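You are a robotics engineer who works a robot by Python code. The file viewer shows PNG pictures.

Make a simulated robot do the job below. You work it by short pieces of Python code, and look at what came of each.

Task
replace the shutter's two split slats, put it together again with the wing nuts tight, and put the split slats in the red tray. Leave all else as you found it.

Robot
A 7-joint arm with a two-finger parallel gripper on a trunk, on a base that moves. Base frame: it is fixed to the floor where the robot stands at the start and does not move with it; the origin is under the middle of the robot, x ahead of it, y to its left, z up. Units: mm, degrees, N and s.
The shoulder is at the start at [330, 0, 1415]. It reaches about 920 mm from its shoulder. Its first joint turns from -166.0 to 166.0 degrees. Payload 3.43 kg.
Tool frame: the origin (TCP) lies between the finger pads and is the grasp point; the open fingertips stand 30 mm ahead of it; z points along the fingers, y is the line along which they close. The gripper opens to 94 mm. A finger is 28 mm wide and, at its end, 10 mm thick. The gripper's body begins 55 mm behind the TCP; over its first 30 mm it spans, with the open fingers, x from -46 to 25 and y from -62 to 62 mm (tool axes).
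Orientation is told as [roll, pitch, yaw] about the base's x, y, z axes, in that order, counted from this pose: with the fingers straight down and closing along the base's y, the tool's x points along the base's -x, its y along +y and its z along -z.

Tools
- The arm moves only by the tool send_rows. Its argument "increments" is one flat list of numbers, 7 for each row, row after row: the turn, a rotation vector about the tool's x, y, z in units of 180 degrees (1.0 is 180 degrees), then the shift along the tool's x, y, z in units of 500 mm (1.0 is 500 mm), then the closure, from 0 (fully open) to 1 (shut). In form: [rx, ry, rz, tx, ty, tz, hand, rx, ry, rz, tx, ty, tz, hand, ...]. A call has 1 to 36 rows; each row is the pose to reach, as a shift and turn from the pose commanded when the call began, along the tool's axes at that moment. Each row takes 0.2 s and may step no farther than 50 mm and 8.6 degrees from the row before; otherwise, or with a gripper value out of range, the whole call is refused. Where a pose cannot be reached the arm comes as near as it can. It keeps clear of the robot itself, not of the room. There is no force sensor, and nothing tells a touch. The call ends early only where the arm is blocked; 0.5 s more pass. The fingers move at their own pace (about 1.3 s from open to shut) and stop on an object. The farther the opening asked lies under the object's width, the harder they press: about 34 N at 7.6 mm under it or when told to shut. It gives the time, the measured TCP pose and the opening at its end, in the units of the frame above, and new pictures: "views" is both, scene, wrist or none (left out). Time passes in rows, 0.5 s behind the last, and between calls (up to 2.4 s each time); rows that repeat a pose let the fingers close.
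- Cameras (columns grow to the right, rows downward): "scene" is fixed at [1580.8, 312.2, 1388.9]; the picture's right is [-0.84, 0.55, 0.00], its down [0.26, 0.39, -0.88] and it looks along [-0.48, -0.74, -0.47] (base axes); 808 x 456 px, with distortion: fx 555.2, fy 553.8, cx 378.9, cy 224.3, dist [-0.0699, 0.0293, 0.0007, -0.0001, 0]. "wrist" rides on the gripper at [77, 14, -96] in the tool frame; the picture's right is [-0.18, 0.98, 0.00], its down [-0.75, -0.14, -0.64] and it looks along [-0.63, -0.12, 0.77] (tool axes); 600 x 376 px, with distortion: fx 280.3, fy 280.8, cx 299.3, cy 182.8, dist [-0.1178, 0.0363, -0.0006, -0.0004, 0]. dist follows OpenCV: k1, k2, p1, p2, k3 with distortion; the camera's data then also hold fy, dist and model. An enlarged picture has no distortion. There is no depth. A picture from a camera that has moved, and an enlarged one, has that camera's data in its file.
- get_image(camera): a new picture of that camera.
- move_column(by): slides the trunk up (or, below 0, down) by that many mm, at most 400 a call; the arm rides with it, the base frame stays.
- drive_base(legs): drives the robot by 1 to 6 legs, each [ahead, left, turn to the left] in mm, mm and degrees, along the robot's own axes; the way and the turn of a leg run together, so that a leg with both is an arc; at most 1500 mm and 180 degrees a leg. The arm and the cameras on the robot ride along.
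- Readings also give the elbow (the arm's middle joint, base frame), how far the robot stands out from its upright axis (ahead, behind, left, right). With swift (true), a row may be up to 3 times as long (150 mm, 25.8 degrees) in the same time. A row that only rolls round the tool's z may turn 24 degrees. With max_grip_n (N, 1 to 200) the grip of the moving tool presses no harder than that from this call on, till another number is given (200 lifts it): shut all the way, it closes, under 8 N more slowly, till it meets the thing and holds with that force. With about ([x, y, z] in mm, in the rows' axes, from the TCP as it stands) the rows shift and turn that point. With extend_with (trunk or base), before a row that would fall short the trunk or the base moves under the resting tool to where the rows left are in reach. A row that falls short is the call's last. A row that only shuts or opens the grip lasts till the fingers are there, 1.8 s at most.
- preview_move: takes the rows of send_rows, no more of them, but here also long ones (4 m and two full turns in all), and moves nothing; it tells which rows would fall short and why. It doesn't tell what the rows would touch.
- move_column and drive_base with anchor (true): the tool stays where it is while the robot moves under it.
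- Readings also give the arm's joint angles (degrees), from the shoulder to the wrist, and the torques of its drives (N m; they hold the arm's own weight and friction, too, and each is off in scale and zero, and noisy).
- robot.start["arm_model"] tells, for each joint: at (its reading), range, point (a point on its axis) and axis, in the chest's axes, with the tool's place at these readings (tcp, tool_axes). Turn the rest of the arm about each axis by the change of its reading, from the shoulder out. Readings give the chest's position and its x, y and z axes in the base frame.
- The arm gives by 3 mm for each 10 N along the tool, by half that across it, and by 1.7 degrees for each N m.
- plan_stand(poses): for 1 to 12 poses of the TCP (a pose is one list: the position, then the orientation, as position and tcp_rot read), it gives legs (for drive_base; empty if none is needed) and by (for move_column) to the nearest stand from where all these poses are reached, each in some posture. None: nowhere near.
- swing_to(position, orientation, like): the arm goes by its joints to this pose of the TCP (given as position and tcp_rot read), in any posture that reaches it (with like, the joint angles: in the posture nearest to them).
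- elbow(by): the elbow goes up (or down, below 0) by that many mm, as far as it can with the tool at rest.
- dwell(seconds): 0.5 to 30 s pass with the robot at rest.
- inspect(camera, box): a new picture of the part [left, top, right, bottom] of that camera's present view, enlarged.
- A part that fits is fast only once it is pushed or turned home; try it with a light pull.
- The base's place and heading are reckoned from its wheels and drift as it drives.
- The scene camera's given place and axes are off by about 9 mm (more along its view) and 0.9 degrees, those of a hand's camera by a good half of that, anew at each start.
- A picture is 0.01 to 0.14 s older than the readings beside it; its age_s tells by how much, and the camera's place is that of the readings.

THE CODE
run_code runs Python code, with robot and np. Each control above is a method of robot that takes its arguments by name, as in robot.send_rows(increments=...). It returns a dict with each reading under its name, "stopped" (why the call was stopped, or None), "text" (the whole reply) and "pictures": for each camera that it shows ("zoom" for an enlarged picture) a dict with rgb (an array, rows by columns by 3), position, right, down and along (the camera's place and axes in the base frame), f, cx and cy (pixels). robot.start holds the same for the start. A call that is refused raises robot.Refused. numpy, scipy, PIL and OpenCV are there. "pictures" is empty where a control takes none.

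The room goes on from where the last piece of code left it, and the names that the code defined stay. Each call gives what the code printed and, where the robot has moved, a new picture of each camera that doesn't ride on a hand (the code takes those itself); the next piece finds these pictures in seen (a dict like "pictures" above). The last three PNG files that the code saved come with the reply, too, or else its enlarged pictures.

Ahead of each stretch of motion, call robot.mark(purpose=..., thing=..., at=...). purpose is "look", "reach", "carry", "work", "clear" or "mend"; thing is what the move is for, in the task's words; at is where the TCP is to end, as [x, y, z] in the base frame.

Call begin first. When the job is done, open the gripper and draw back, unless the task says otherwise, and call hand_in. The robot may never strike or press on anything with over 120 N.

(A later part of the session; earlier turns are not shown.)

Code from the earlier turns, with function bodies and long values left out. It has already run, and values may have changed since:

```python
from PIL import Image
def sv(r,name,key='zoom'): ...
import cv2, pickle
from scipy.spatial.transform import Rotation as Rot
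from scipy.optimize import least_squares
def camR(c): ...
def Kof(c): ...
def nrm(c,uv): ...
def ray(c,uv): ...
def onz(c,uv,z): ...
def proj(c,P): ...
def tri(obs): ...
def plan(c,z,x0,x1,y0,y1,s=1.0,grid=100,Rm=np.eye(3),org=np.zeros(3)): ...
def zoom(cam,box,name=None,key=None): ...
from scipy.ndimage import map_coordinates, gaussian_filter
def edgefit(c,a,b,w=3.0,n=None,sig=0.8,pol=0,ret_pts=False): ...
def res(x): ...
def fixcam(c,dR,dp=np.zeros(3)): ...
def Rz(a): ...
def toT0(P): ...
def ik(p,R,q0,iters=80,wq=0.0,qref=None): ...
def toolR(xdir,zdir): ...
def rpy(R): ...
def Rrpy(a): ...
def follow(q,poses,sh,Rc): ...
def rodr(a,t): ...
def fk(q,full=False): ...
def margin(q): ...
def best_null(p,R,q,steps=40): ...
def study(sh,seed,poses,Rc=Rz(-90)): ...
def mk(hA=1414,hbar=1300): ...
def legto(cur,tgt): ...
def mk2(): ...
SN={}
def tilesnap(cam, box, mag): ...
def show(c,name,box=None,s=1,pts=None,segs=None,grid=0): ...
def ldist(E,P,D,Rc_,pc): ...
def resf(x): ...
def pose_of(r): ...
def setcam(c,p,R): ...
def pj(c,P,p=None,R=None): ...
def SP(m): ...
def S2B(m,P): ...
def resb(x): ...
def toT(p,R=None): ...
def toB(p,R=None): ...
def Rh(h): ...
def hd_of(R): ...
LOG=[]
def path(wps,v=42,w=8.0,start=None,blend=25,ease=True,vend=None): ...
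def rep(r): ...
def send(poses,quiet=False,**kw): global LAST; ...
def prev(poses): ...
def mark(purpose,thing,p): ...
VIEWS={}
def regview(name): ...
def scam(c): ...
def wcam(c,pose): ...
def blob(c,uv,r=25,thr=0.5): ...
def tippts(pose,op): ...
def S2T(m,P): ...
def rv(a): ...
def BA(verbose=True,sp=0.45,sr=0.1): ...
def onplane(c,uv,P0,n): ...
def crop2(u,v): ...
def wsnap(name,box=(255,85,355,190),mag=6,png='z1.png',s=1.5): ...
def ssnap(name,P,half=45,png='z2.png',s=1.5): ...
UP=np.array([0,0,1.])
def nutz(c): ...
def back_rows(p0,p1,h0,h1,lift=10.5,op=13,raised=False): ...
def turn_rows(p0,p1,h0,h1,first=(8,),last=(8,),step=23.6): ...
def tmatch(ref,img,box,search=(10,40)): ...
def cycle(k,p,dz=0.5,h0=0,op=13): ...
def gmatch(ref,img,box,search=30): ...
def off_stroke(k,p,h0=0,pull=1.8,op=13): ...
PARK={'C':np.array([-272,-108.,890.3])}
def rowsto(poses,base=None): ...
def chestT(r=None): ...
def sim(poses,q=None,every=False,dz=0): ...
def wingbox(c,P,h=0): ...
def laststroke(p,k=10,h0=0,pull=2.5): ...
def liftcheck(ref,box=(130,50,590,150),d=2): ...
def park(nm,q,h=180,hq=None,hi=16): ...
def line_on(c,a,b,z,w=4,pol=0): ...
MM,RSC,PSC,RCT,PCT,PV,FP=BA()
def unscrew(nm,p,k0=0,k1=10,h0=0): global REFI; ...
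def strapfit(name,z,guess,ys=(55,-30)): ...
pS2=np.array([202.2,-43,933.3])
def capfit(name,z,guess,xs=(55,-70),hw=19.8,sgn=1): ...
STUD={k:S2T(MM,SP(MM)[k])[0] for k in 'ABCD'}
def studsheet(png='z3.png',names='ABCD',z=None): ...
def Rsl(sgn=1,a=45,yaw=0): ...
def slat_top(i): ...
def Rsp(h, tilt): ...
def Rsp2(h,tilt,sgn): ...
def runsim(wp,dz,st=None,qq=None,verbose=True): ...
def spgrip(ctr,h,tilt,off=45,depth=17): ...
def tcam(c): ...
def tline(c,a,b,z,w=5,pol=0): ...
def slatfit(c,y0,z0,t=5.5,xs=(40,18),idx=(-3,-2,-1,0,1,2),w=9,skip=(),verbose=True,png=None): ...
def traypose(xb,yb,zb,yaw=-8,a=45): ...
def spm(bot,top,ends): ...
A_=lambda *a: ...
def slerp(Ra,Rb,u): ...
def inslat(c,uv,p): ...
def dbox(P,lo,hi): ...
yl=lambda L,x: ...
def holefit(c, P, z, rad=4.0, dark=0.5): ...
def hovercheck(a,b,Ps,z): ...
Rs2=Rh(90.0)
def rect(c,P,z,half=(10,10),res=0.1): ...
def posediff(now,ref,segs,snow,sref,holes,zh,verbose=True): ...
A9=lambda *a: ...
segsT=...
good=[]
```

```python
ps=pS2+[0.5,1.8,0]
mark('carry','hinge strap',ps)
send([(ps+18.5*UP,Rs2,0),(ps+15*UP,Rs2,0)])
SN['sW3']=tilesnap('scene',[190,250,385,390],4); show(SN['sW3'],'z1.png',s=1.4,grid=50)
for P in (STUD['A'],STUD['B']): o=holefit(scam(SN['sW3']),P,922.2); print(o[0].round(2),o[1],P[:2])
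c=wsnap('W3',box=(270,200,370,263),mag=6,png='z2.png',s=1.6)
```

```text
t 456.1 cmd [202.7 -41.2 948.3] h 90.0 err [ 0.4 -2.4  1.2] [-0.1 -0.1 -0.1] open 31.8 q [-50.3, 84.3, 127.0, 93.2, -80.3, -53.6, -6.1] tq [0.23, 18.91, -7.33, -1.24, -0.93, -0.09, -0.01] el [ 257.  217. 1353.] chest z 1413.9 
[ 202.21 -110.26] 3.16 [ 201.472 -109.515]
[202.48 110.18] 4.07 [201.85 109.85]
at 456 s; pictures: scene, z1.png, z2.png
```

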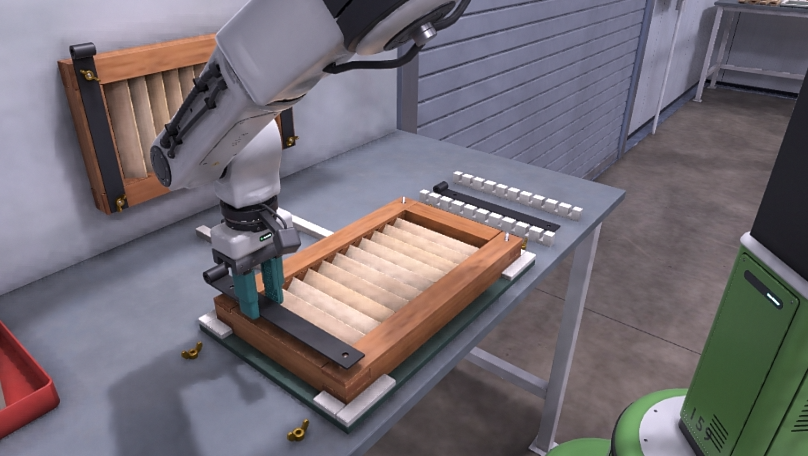

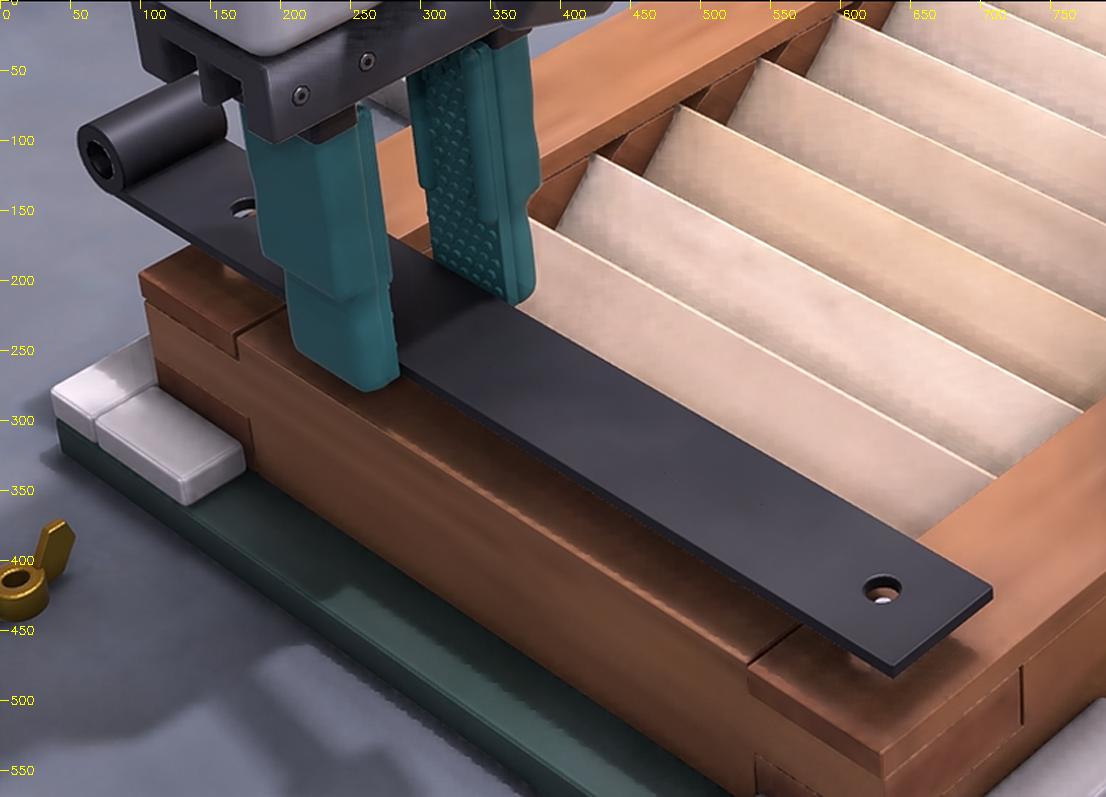

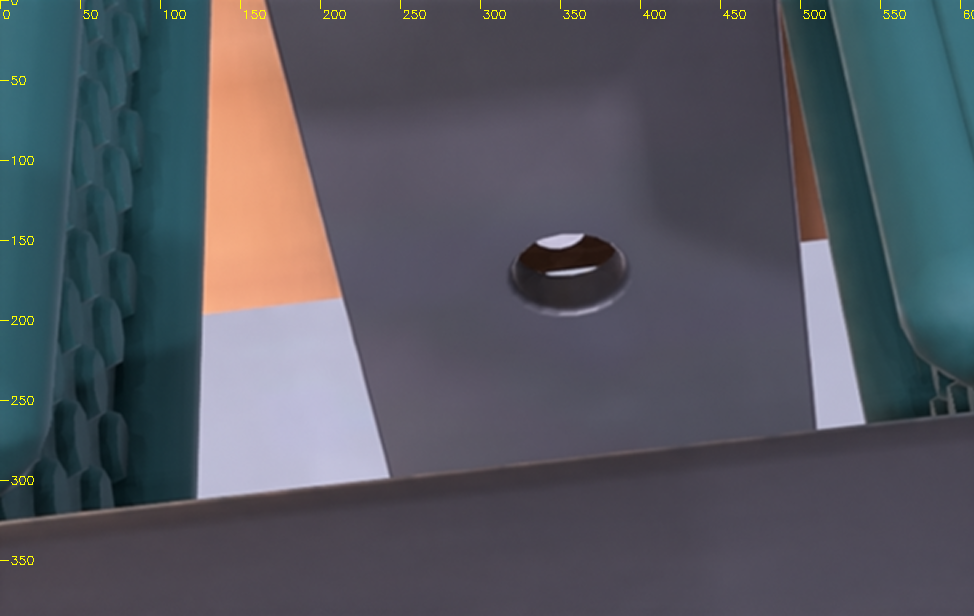

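```python
ps=pS2+[0.1,1.7,0]
mark('carry','hinge strap',ps)
send([(ps+d*UP,Rs2,0) for d in (13.5,12,10,7,4,1.5,0)])
SN['sW4']=tilesnap('scene',[190,250,385,390],4); show(SN['sW4'],'z1.png',s=1.4,grid=50)
c=wsnap('W4',box=(270,200,370,263),mag=6,png='z2.png',s=1.6)
```

```text
t 457.7 cmd [202.3 -41.3 933.3] h 90.0 err [ 0.3 -0.8  2.8] [-0.1 -0.1  0. ] open 31.8 q [-50.1, 82.6, 127.5, 91.6, -79.4, -53.0, -5.7] tq [0.66, 16.64, -4.79, -1.59, -0.76, -0.49, 0.1] el [ 254.  212. 1343.] chest z 1414.1
at 458 s; pictures: scene, z1.png, z2.png
```

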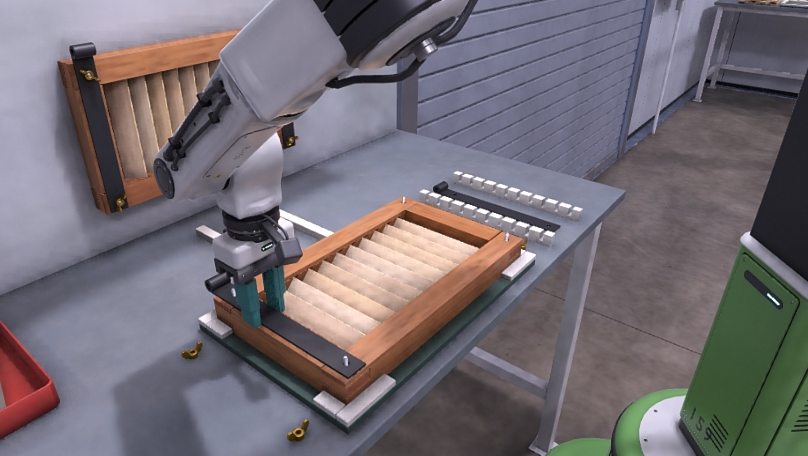

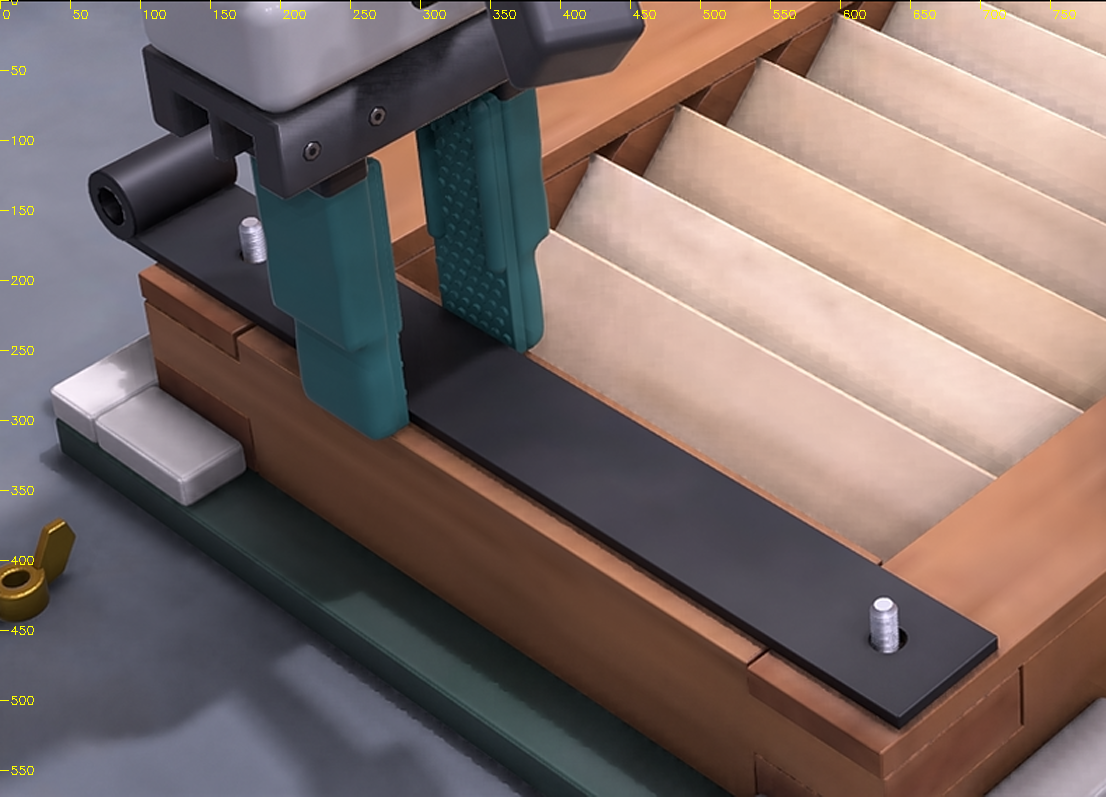

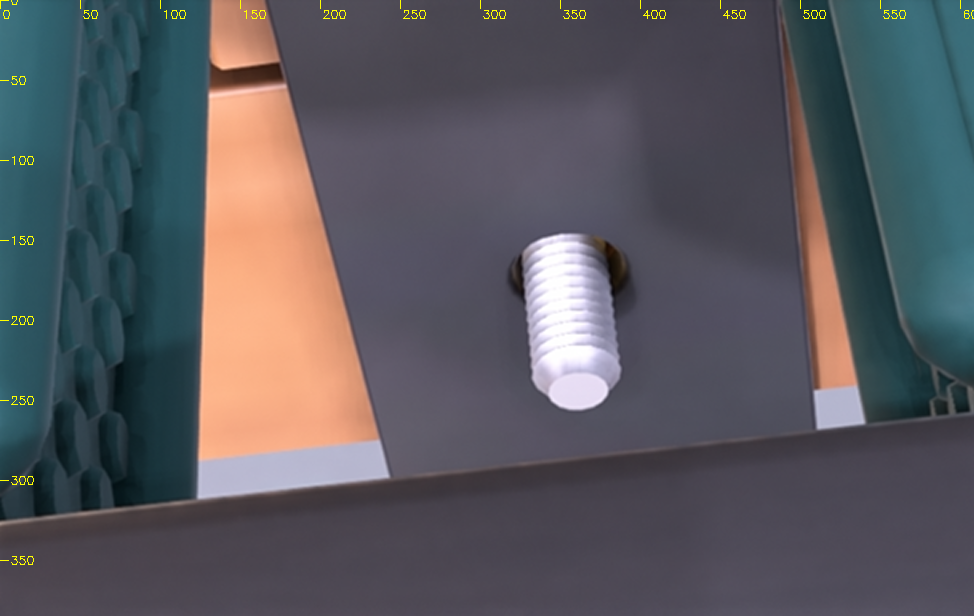

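```python
for L in LOG:
    if 174.5<L[3]['clock']<318: print(L[0].round(1),round(hd_of(L[1]),1),L[2],L[3]['clock'],L[3]['opening'],L[3]['joint angles'],L[3]['joint torques'][-1])
print(MM)
print({k:(VIEWS[k]['cmd'][0].round(1).tolist(),round(hd_of(VIEWS[k]['cmd'][1]),1),SN[k]['rgb'].shape) for k in ('A0','B0','D0','eA','eB','eD','pA','pA2','pB','pB2','pC','pC2','pD','pD2','e10','e11') if k in VIEWS})
def sheet(names,png,s=1,h=None):
    ims=[SN[n]['rgb'] if isinstance(n,str) else n for n in names]; H=max(i.shape[0] for i in ims)
    im=np.hstack([np.pad(i,((0,H-i.shape[0]),(0,4),(0,0))) for i in ims]); Image.fromarray(cv2.resize(im,None,fx=s,fy=s,interpolation=cv2.INTER_CUBIC)).save(png)
sheet(['A0','eA'],'z1.png',1.2); sheet(['pA','pA2'],'z2.png',1.2); sheet(['sA0','seA'],'z3.png',1.0)
```

```text
[ 200.3 -109.9  961.6] 0.0 14.0 178.5 13.9 [-39.6, 86.6, 127.7, 85.0, -89.7, -52.3, 85.3] 0.06
[ 201.9 -109.5  947.5] 0.0 13 179.8 13.0 [-40.7, 83.3, 125.5, 83.1, -87.0, -54.3, 86.4] 0.08
[ 201.9 -109.5  948. ] 0.0 13 185.9 13.5 [-41.0, 83.0, 124.8, 83.5, -86.2, -54.8, 86.1] 0.06
[ 201.9 -109.5  948.5] 0.0 13 191.5 13.5 [-41.1, 82.6, 124.5, 83.2, -85.8, -55.0, 86.3] 0.04
[ 201.9 -109.5  949. ] 0.0 13 197.1 13.5 [-41.3, 83.0, 124.5, 83.7, -85.9, -55.2, 86.1] 0.02
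[ 201.9 -109.5  949.5] 0.0 13 202.9 13.5 [-41.4, 82.6, 124.1, 83.5, -85.6, -55.6, 86.3] -0.03
[ 201.9 -109.5  950. ] 0.0 13 208.7 13.5 [-41.4, 82.5, 123.8, 83.6, -85.4, -55.9, 86.2] 0.02
[ 201.9 -109.5  950.5] 0.0 13 214.3 13.5 [-41.5, 82.2, 123.7, 83.5, -85.0, -56.1, 86.2] 0.01
[ 201.9 -109.5  951. ] 0.0 13 220.4 13.5 [-41.7, 81.9, 123.2, 83.6, -84.6, -56.5, 86.2] 0.09
[ 201.9 -109.5  951.5] 0.0 13 226.1 13.5 [-41.8, 81.8, 123.0, 83.5, -84.6, -56.6, 86.3] 0.0
[ 201.9 -109.5  952. ] 0.0 13 231.7 13.5 [-42.0, 81.6, 122.8, 83.7, -84.2, -56.8, 86.3] -0.01
[ 201.9 -109.5  952.5] 0.0 13 237.6 13.5 [-42.2, 81.6, 122.6, 83.7, -84.1, -57.1, 86.3] 0.05
[ 201.9 -109.5  955.5] 180.0 0 240.5 2.3 [-46.2, 75.3, 113.9, 84.4, -76.4, -65.5, -92.5] 0.1
[ 201.9 -109.5  957.5] 180.0 0 241.0 2.3 [-46.2, 75.5, 113.9, 84.8, -76.3, -65.6, -92.7] 0.09
[ 282.  -108.   889.4] 180.0 0.0 243.3 2.3 [-43.7, 68.5, 112.9, 61.3, -80.2, -60.4, -72.6] 0.09
[ 282.  -108.   919.4] 180.0 16 245.0 16.3 [-45.3, 71.1, 111.9, 66.1, -80.1, -63.1, -74.8] 0.06
[201.8 109.9 961.5] 0.0 14.0 248.1 14.5 [-77.7, 83.6, 126.7, 109.4, -69.3, -58.3, 92.1] -0.01
[201.5 110.3 947.5] 0.0 13 250.0 12.8 [-77.3, 82.0, 127.7, 107.6, -68.3, -57.6, 92.5] 0.07
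[201.5 110.3 948. ] 0.0 13 255.9 13.4 [-77.9, 81.3, 126.9, 107.9, -67.5, -59.0, 92.8] 0.0
[201.5 110.3 948.5] 0.0 13 261.6 13.4 [-78.6, 80.9, 126.5, 108.1, -67.4, -59.2, 93.3] 0.08
[201.5 110.3 949. ] 0.0 13 267.2 13.4 [-78.5, 80.9, 126.0, 108.3, -67.2, -60.1, 92.7] 0.03
[201.5 110.3 949.5] 0.0 13 273.2 13.4 [-79.0, 80.2, 125.7, 108.3, -66.7, -60.6, 93.2] 0.17
[201.5 110.3 950. ] 0.0 13 279.1 13.4 [-79.5, 80.1, 125.1, 108.8, -66.8, -61.3, 93.5] 0.05
[201.5 110.3 950.5] 0.0 13 284.7 13.4 [-80.3, 79.3, 124.4, 108.6, -66.6, -62.0, 94.5] 0.05
[201.5 110.3 951. ] 0.0 13 290.5 13.4 [-80.7, 78.5, 123.8, 108.8, -65.8, -63.0, 94.4] 0.07
[201.5 110.3 951.5] 0.0 13 296.2 13.4 [-81.0, 77.9, 123.4, 108.5, -65.6, -63.8, 95.1] 0.11
[201.5 110.3 952. ] 0.0 13 301.9 13.4 [-81.5, 77.7, 123.1, 108.9, -65.3, -64.2, 95.0] 0.05
[201.5 110.3 952.5] 0.0 13 307.7 13.4 [-81.8, 77.2, 122.6, 108.9, -65.1, -64.7, 95.5] 0.09
[201.5 110.3 955.5] 180.0 0 310.6 2.4 [-103.6, 41.4, 100.5, 111.9, -41.3, -99.7, -57.0] 0.15
[201.5 110.3 957.5] 180.0 0 311.1 2.4 [-103.4, 41.5, 100.2, 112.2, -41.6, -100.0, -57.0] 0.07
[282.  108.  889.4] 180.0 0.0 313.4 2.4 [-92.8, 40.8, 92.1, 89.5, -40.9, -88.3, -46.6] 0.04
[282.  108.  919.4] 180.0 16 315.3 16.4 [-92.9, 42.2, 90.6, 93.6, -42.4, -92.3, -48.1] 0.09
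{'ox': np.float64(3.881643177073619), 'oy': np.float64(0.5090136006365076), 'oth': np.float64(-0.09888732444049989), 'L': np.float64(219.308033287922), 'W': np.float64(129.30948597299943), 'Wi': np.float64(89.69317090224878), 'zt': np.float64(903.7033291718323), 'tc': np.float64(6.985167705803993), 'sx': np.float64(197.77972068720456), 'sy': np.float64(109.68247927226732), 'zs': np.float64(916.8248151837922), 'sw': np.float64(15.3405297818548), 'ts': np.float64(3.141725444399609), 'ye': np.float64(127.2726386146635), 'Li': np.float64(176.50118718678607)}
{'A0': ([200.3, -109.9, 961.6], np.float64(0.0), (775, 867, 3)), 'B0': ([201.8, 109.9, 961.5], np.float64(0.0), (775, 867, 3)), 'D0': ([-194.6, 110.3, 962.0], np.float64(0.0), (775, 867, 3)), 'eA': ([201.9, -109.5, 955.5], np.float64(180.0), (391, 613, 3)), 'eB': ([201.5, 110.3, 955.5], np.float64(180.0), (391, 613, 3)), 'eD': ([-193.4, 110.6, 955.6], np.float64(180.0), (391, 613, 3)), 'pA': ([282.0, -108.0, 889.4], np.float64(180.0), (391, 613, 3)), 'pA2': ([282.0, -108.0, 919.4], np.float64(180.0), (814, 748, 3)), 'pB': ([282.0, 108.0, 889.4], np.float64(180.0), (391, 613, 3)), 'pB2': ([282.0, 108.0, 919.4], np.float64(180.0), (814, 748, 3)), 'pC': ([-272.0, -108.0, 890.3], np.float64(180.0), (643, 613, 3)), 'pC2': ([-272.0, -108.0, 920.3], np.float64(180.0), (814, 748, 3)), 'pD': ([-272.0, 108.0, 889.4], np.float64(180.0), (391, 613, 3)), 'pD2': ([-272.0, 108.0, 919.4], np.float64(180.0), (814, 748, 3)), 'e10': ([-194.5, -108.5, 954.8], np.float64(180.0), (391, 613, 3)), 'e11': ([-194.5, -108.5, 955.3], np.float64(180.0), (391, 613, 3))}
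at 458 s; pictures: z1.png, z2.png, z3.png
```

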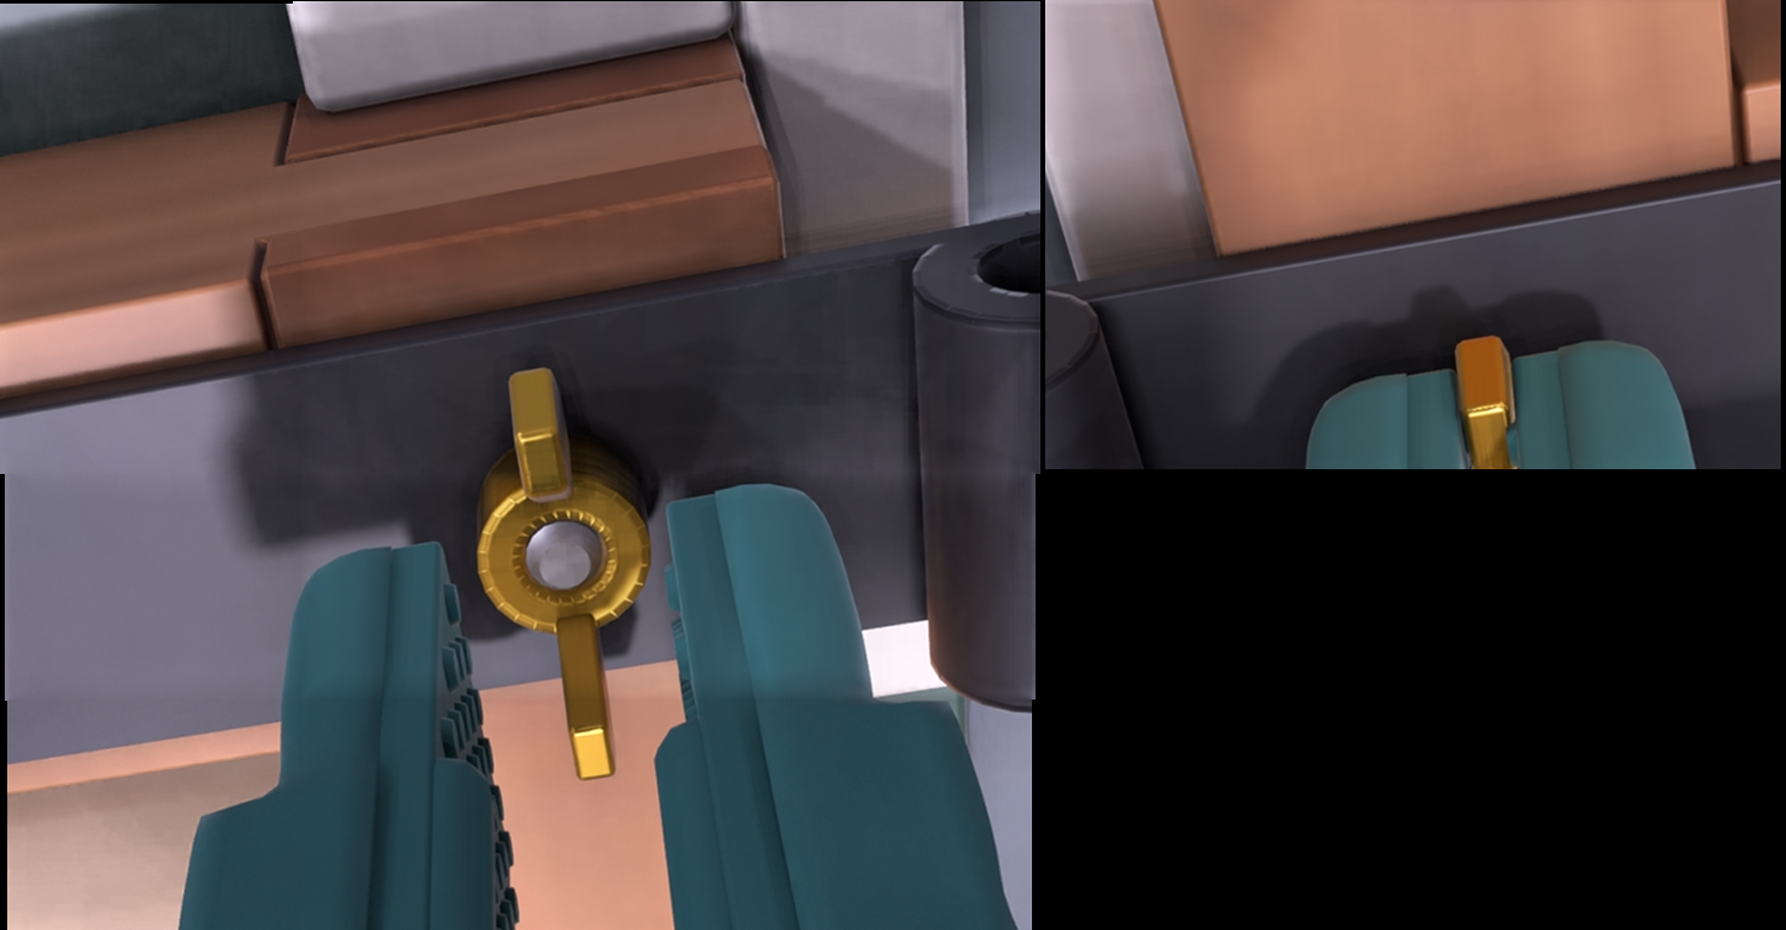

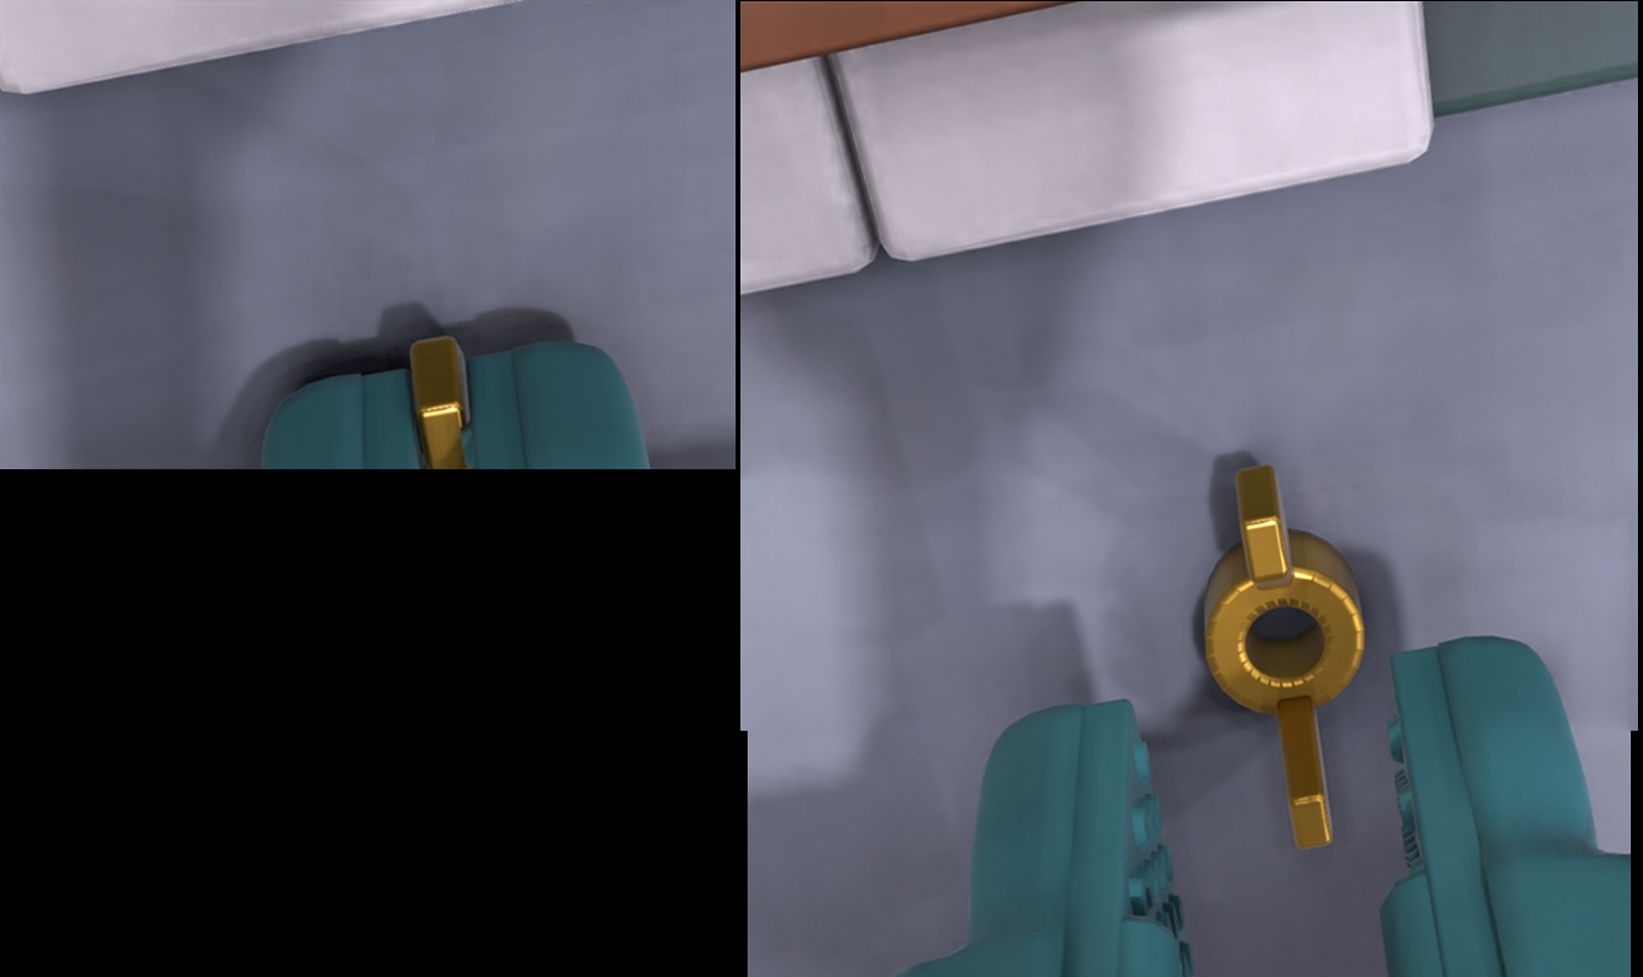

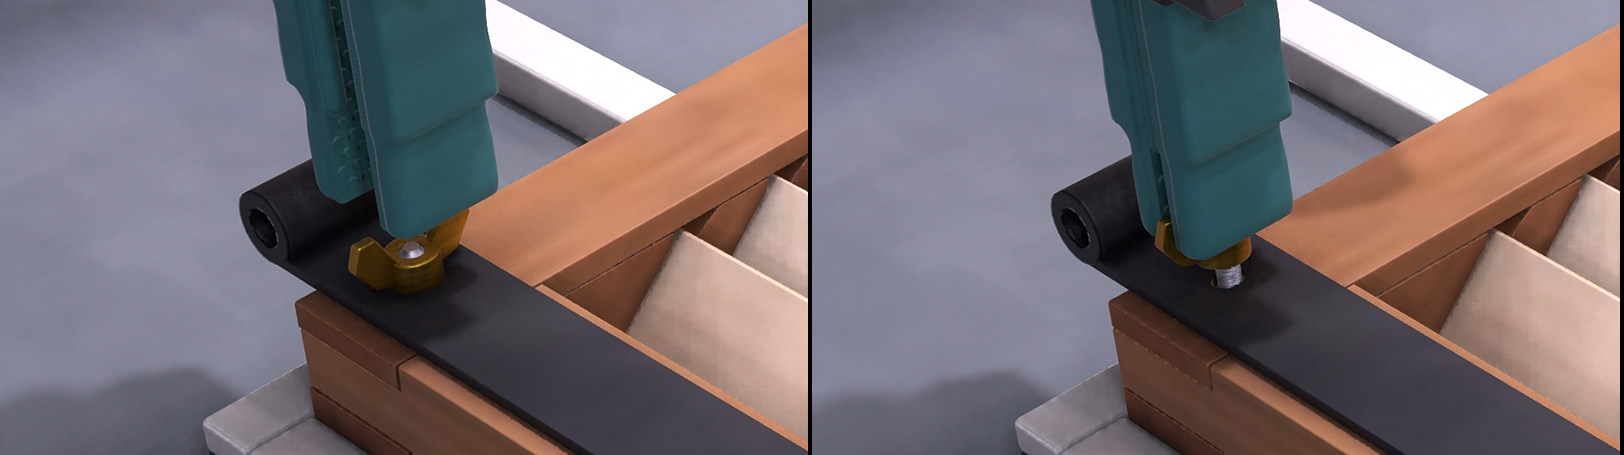

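```python
qn=PARK['A'].copy(); R180=Rh(180)
pp=path([(ps+24*UP,Rs2,38,14),([262,-92,962],Rh(160),20),(qn+30*UP,R180,15,18)],start=(ps,Rs2,38),blend=18,v=40,w=8.2)
s_=sim(pp); print(all(o[1] for o in s_),s_[-1][0].round(0),len(pp))
mark('clear','hinge strap',ps+20*UP); send([(ps,Rs2,38)]+pp[:2],quiet=True)
mark('reach','wing nut',qn); send(pp[2:])
c=wsnap('nA',box=(240,30,360,160),png='z1.png',s=1.2)
def nutfit(name,P,zb=849.6,h=180,png='z2.png',c=None):
    c=c or wcam(SN[name],VIEWS[name]['cmd'])
    o=holefit(c,P,zb+8,rad=6.4); o2=holefit(c,o[0],zb+8,rad=3.1)
    # wing tops, rectified at their height
    d=np.array([np.cos(np.radians(h)),np.sin(np.radians(h))]); n=np.array([-d[1],d[0]]); W=[]
    for sg,zz,r0,r1 in ((1,zb+16,12,15),(-1,zb+16,12,15)):
        ts=np.linspace(r0,r1,10); ws=np.arange(-5,5.01,0.05)
        Q=o[0]+sg*ts[:,None,None]*d+ws[None,:,None]*n; uv=pj(c,np.c_[Q.reshape(-1,2),np.full(Q[...,0].size,zz)])
        I=np.stack([map_coordinates(c['rgb'][...,k].astype(float),[uv[:,1],uv[:,0]],order=1) for k in range(3)],-1).reshape(10,-1,3)
        f=((I[...,0]-I[...,2])/(I.sum(2)+30)>0.15).mean(0); W.append((f*ws).sum()/max(f.sum(),1e-6))
    hh=h+np.degrees(np.arctan2(W[0]-W[1],27))
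    print(name,'ring',o[0].round(2),o[1],'hole',o2[0].round(2),o2[1],'wings',np.round(W,2),'h',round(hh,1))
    if png: Image.fromarray(np.hstack([o[2],o2[2],cv2.resize(rect(c,o[0],zb+16,half=(20,10)),None,fx=2,fy=2)])).save(png)
    return o[0],hh
nutfit('pA2',qn); nutfit('A0',STUD['A'],zb=906.9,h=0,png='z3.png'); nA=nutfit('nA',qn)
```

```text
True [-43.  75. 119.  66. -87. -58. -75.] 15
t 462.9 cmd [ 282.  -108.   919.4] h 180.0 err [-1.6  0.7  1.6] [-0.2  0.  -0.2] open 15.5 q [-43.1, 75.9, 119.7, 66.7, -87.7, -57.3, -75.8] tq [-0.15, 20.78, -5.69, -1.18, -0.76, -0.05, 0.04] el [ 238.  169. 1306.] chest z 1412.6 
pA2 ring [ 282.31 -106.8 ] 6.4 hole [ 282.31 -107.02] 3.36 wings [-0.05  0.21] h 179.4
A0 ring [ 202.05 -109.13] 6.41 hole [ 202.38 -109.64] 2.98 wings [-0.62  0.03] h -1.4
nA ring [ 281.21 -104.28] 6.28 hole [ 278.03 -100.43] 2.92 wings [0. 0.] h 180.0
at 463 s; pictures: scene, z1.png, z3.png, z2.png
```

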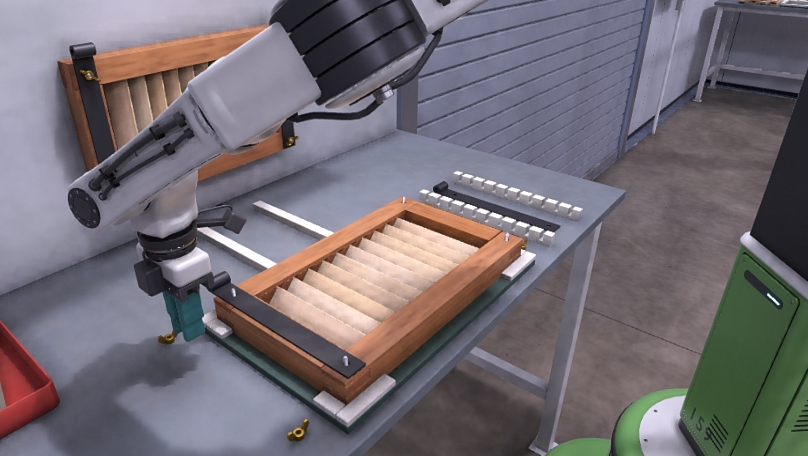

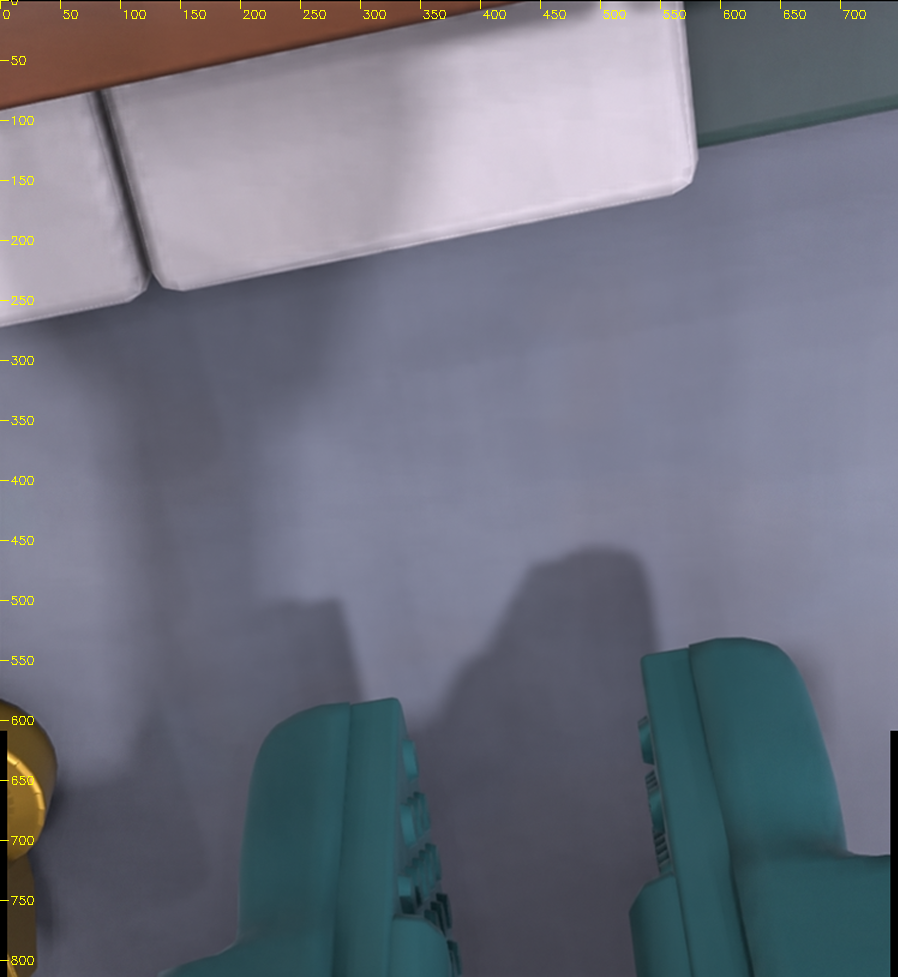

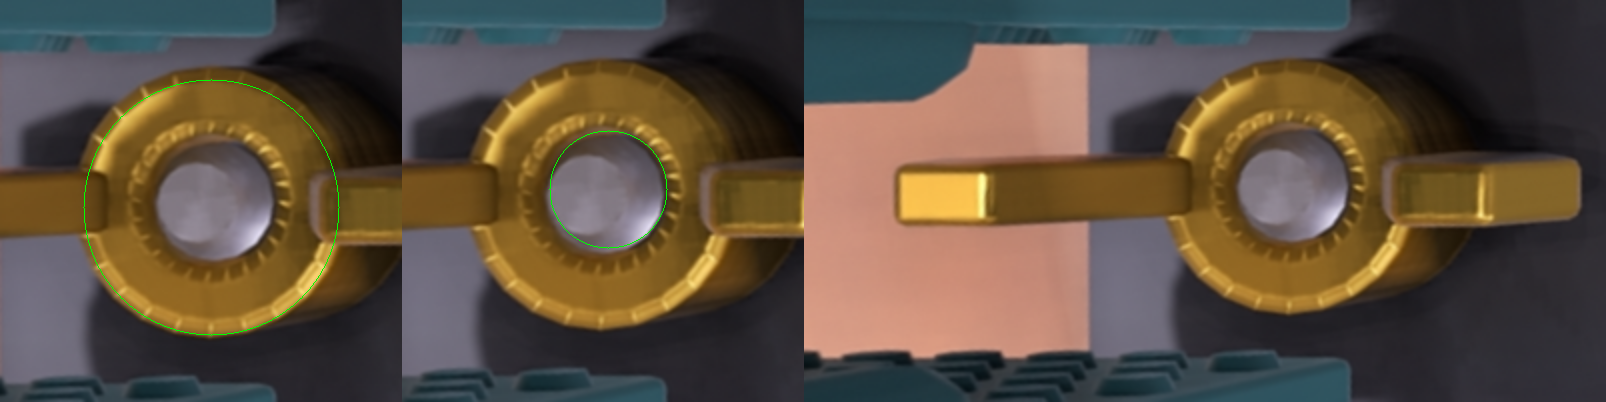

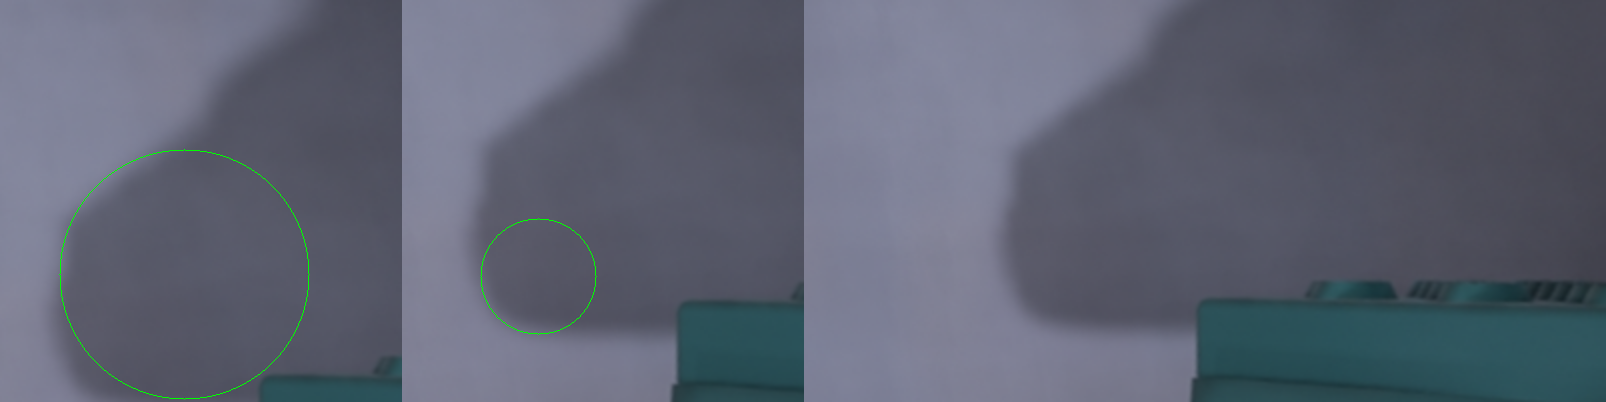

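```python
c=wsnap('nA',box=(150,50,360,250),mag=5,png='z1.png',s=1.0)
SN['snA']=tilesnap('scene',[130,300,265,376],6); show(SN['snA'],'z2.png',s=1.6,grid=50)
SN['sAll']=tilesnap('scene',[0,150,640,456],2.5); show(SN['sAll'],'z3.png',s=1.0,grid=100)
```

```text
at 463 s; pictures: z1.png, z2.png, z3.png
```

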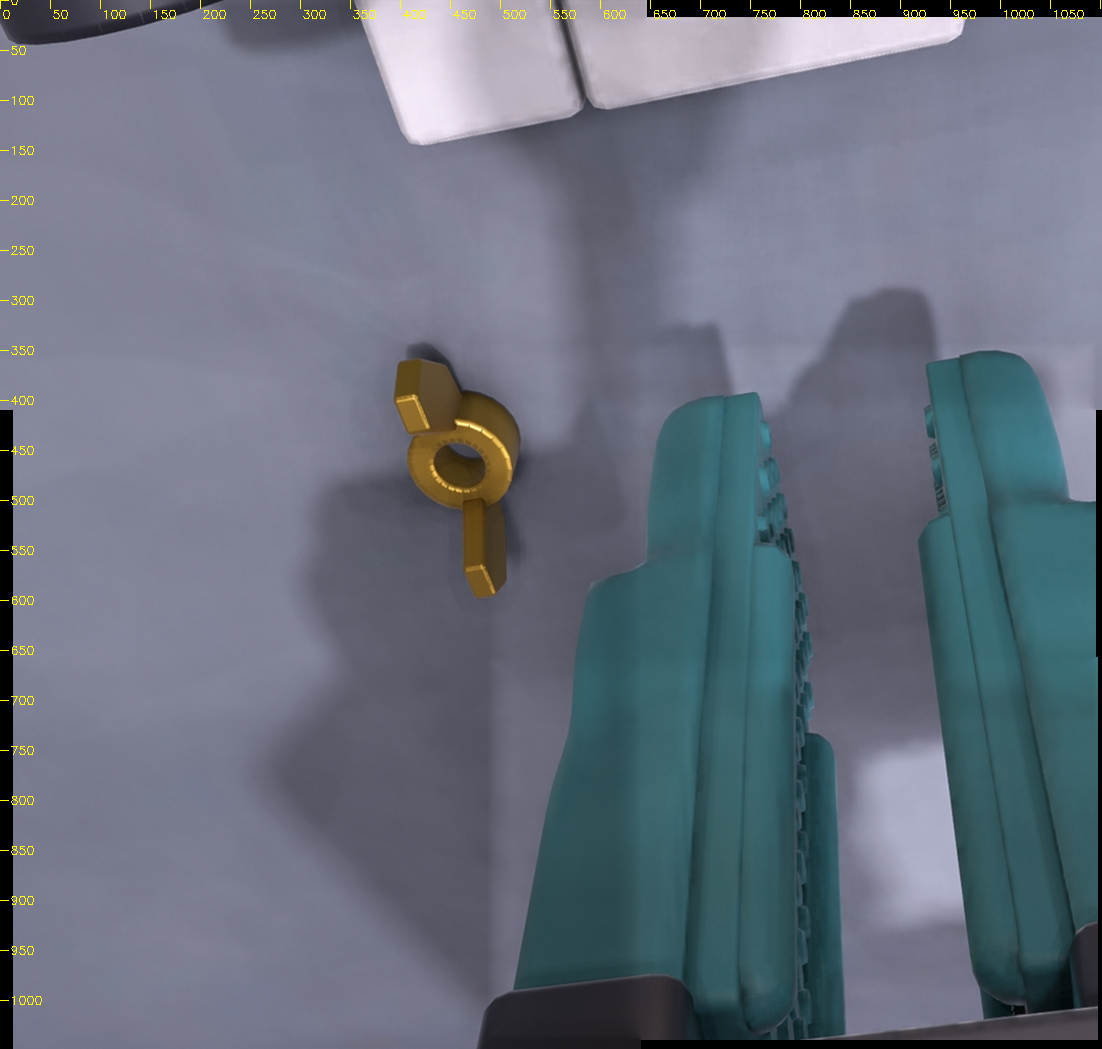

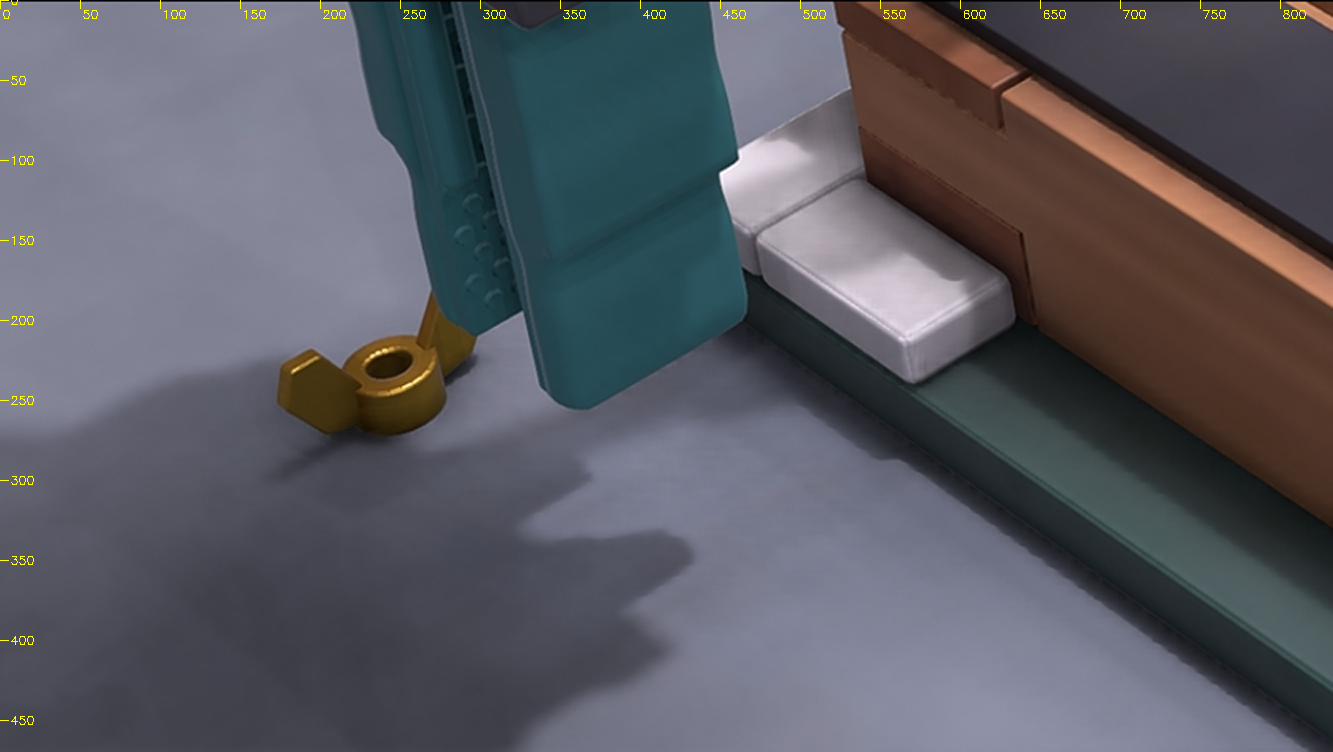

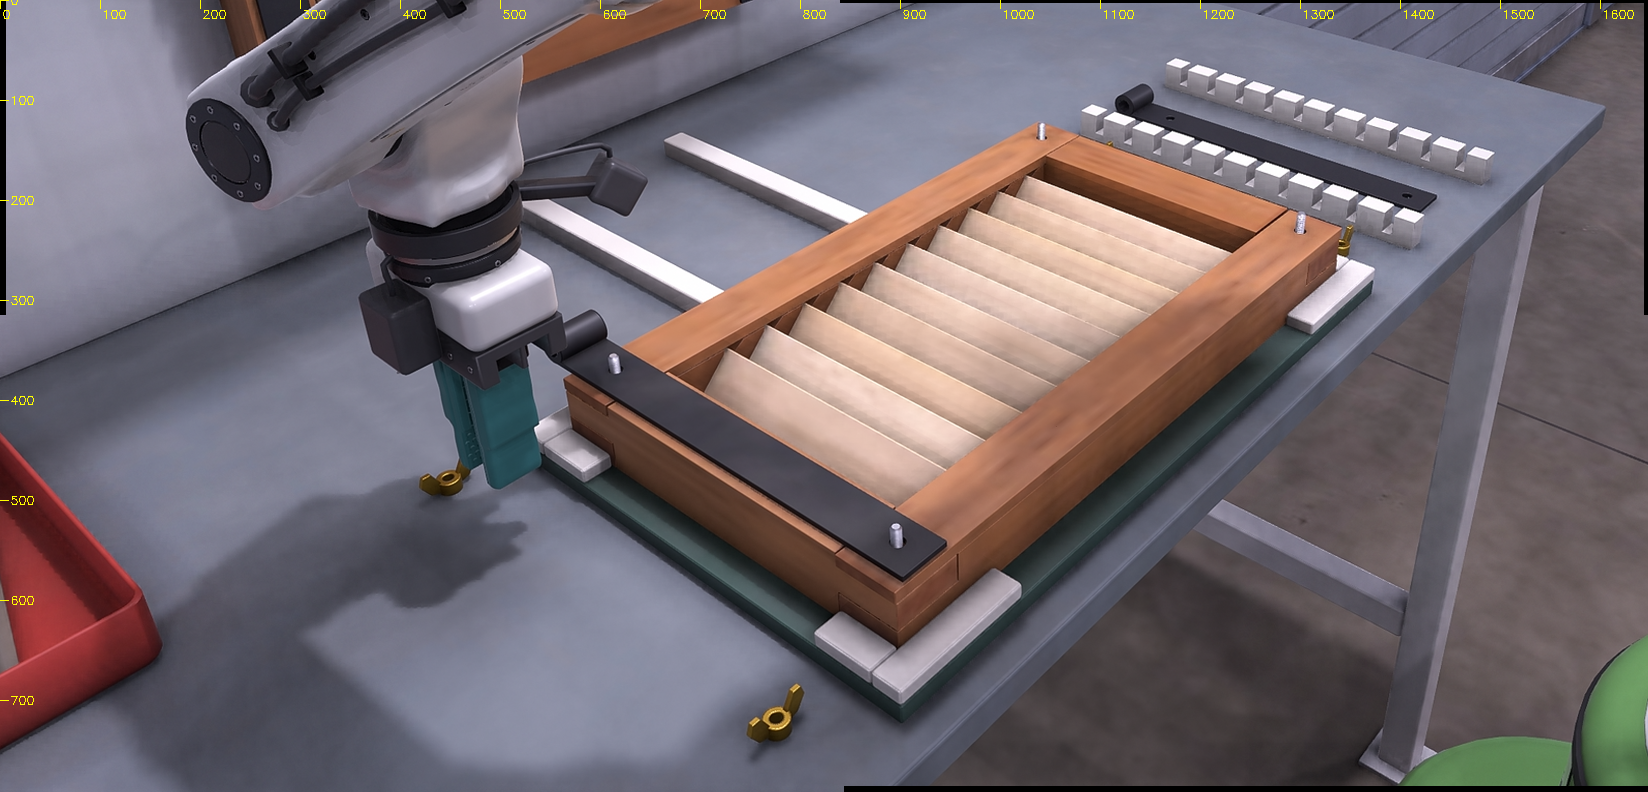

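```python
c=wcam(SN['nA'],VIEWS['nA']['cmd']); P=onz(c,np.array([[460,464.]]),857.6)[0]; print(P)
nA=nutfit('nA',P)
print(onz(scam(SN['snA']),np.array([[388,363]])/1.6,857.6))
print(onz(c,np.array([[407,397.],[476,567]]),866.5).round(2), onz(c,np.array([[417,429.],[473,502]]),857.6).round(2))
```

```text
[ 288.052 -159.371  857.6  ]
nA ring [ 288.27 -159.2 ] 6.37 hole [ 288.27 -159.54] 3.28 wings [-1.56 -0.17] h 177.1
[[ 286.918 -160.173  857.6  ]]
[[ 273.62 -159.16  866.5 ]
 [ 298.05 -159.05  866.5 ]] [[ 282.25 -163.    857.6 ]
 [ 293.79 -159.59  857.6 ]]
at 463 s; pictures: z2.png
```

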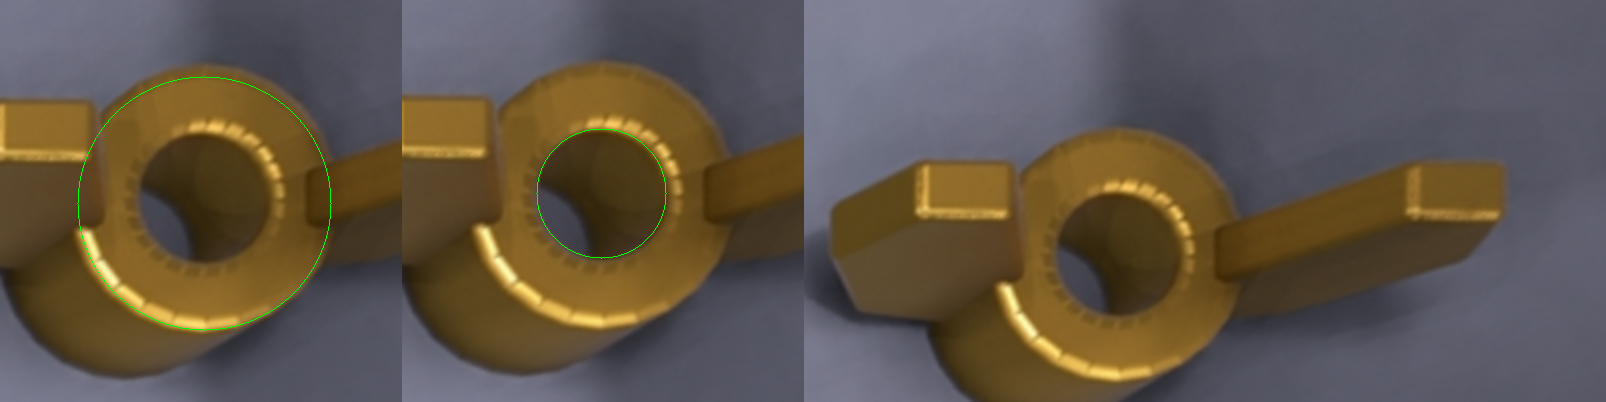

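```python
qn=np.array([288.2,-159.5,889.8])
mark('reach','wing nut',qn)
send(path([(qn+[0,4,26],R180,14),(qn+18*UP,R180,13,8)],v=25,blend=8))
c=wsnap('nA1',box=(240,30,360,160),png='z1.png',s=1.2); nA=nutfit('nA1',qn)
```

```text
t 464.7 cmd [ 288.2 -159.5  907.8] h 180.0 err [-0.2 -2.4  0.6] [-0.3  0.  -0.3] open 12.9 q [-34.5, 71.8, 115.3, 52.6, -89.9, -58.9, -70.1] tq [0.56, 21.6, -5.4, -1.73, -0.85, -0.12, 0.08] el [ 217.  114. 1283.] chest z 1412.6 
nA1 ring [ 287.24 -160.17] 6.28 hole [ 286.99 -160.17] 3.15 wings [-0.78 -0.33] h 179.0
at 465 s; pictures: scene, z1.png, z2.png
```

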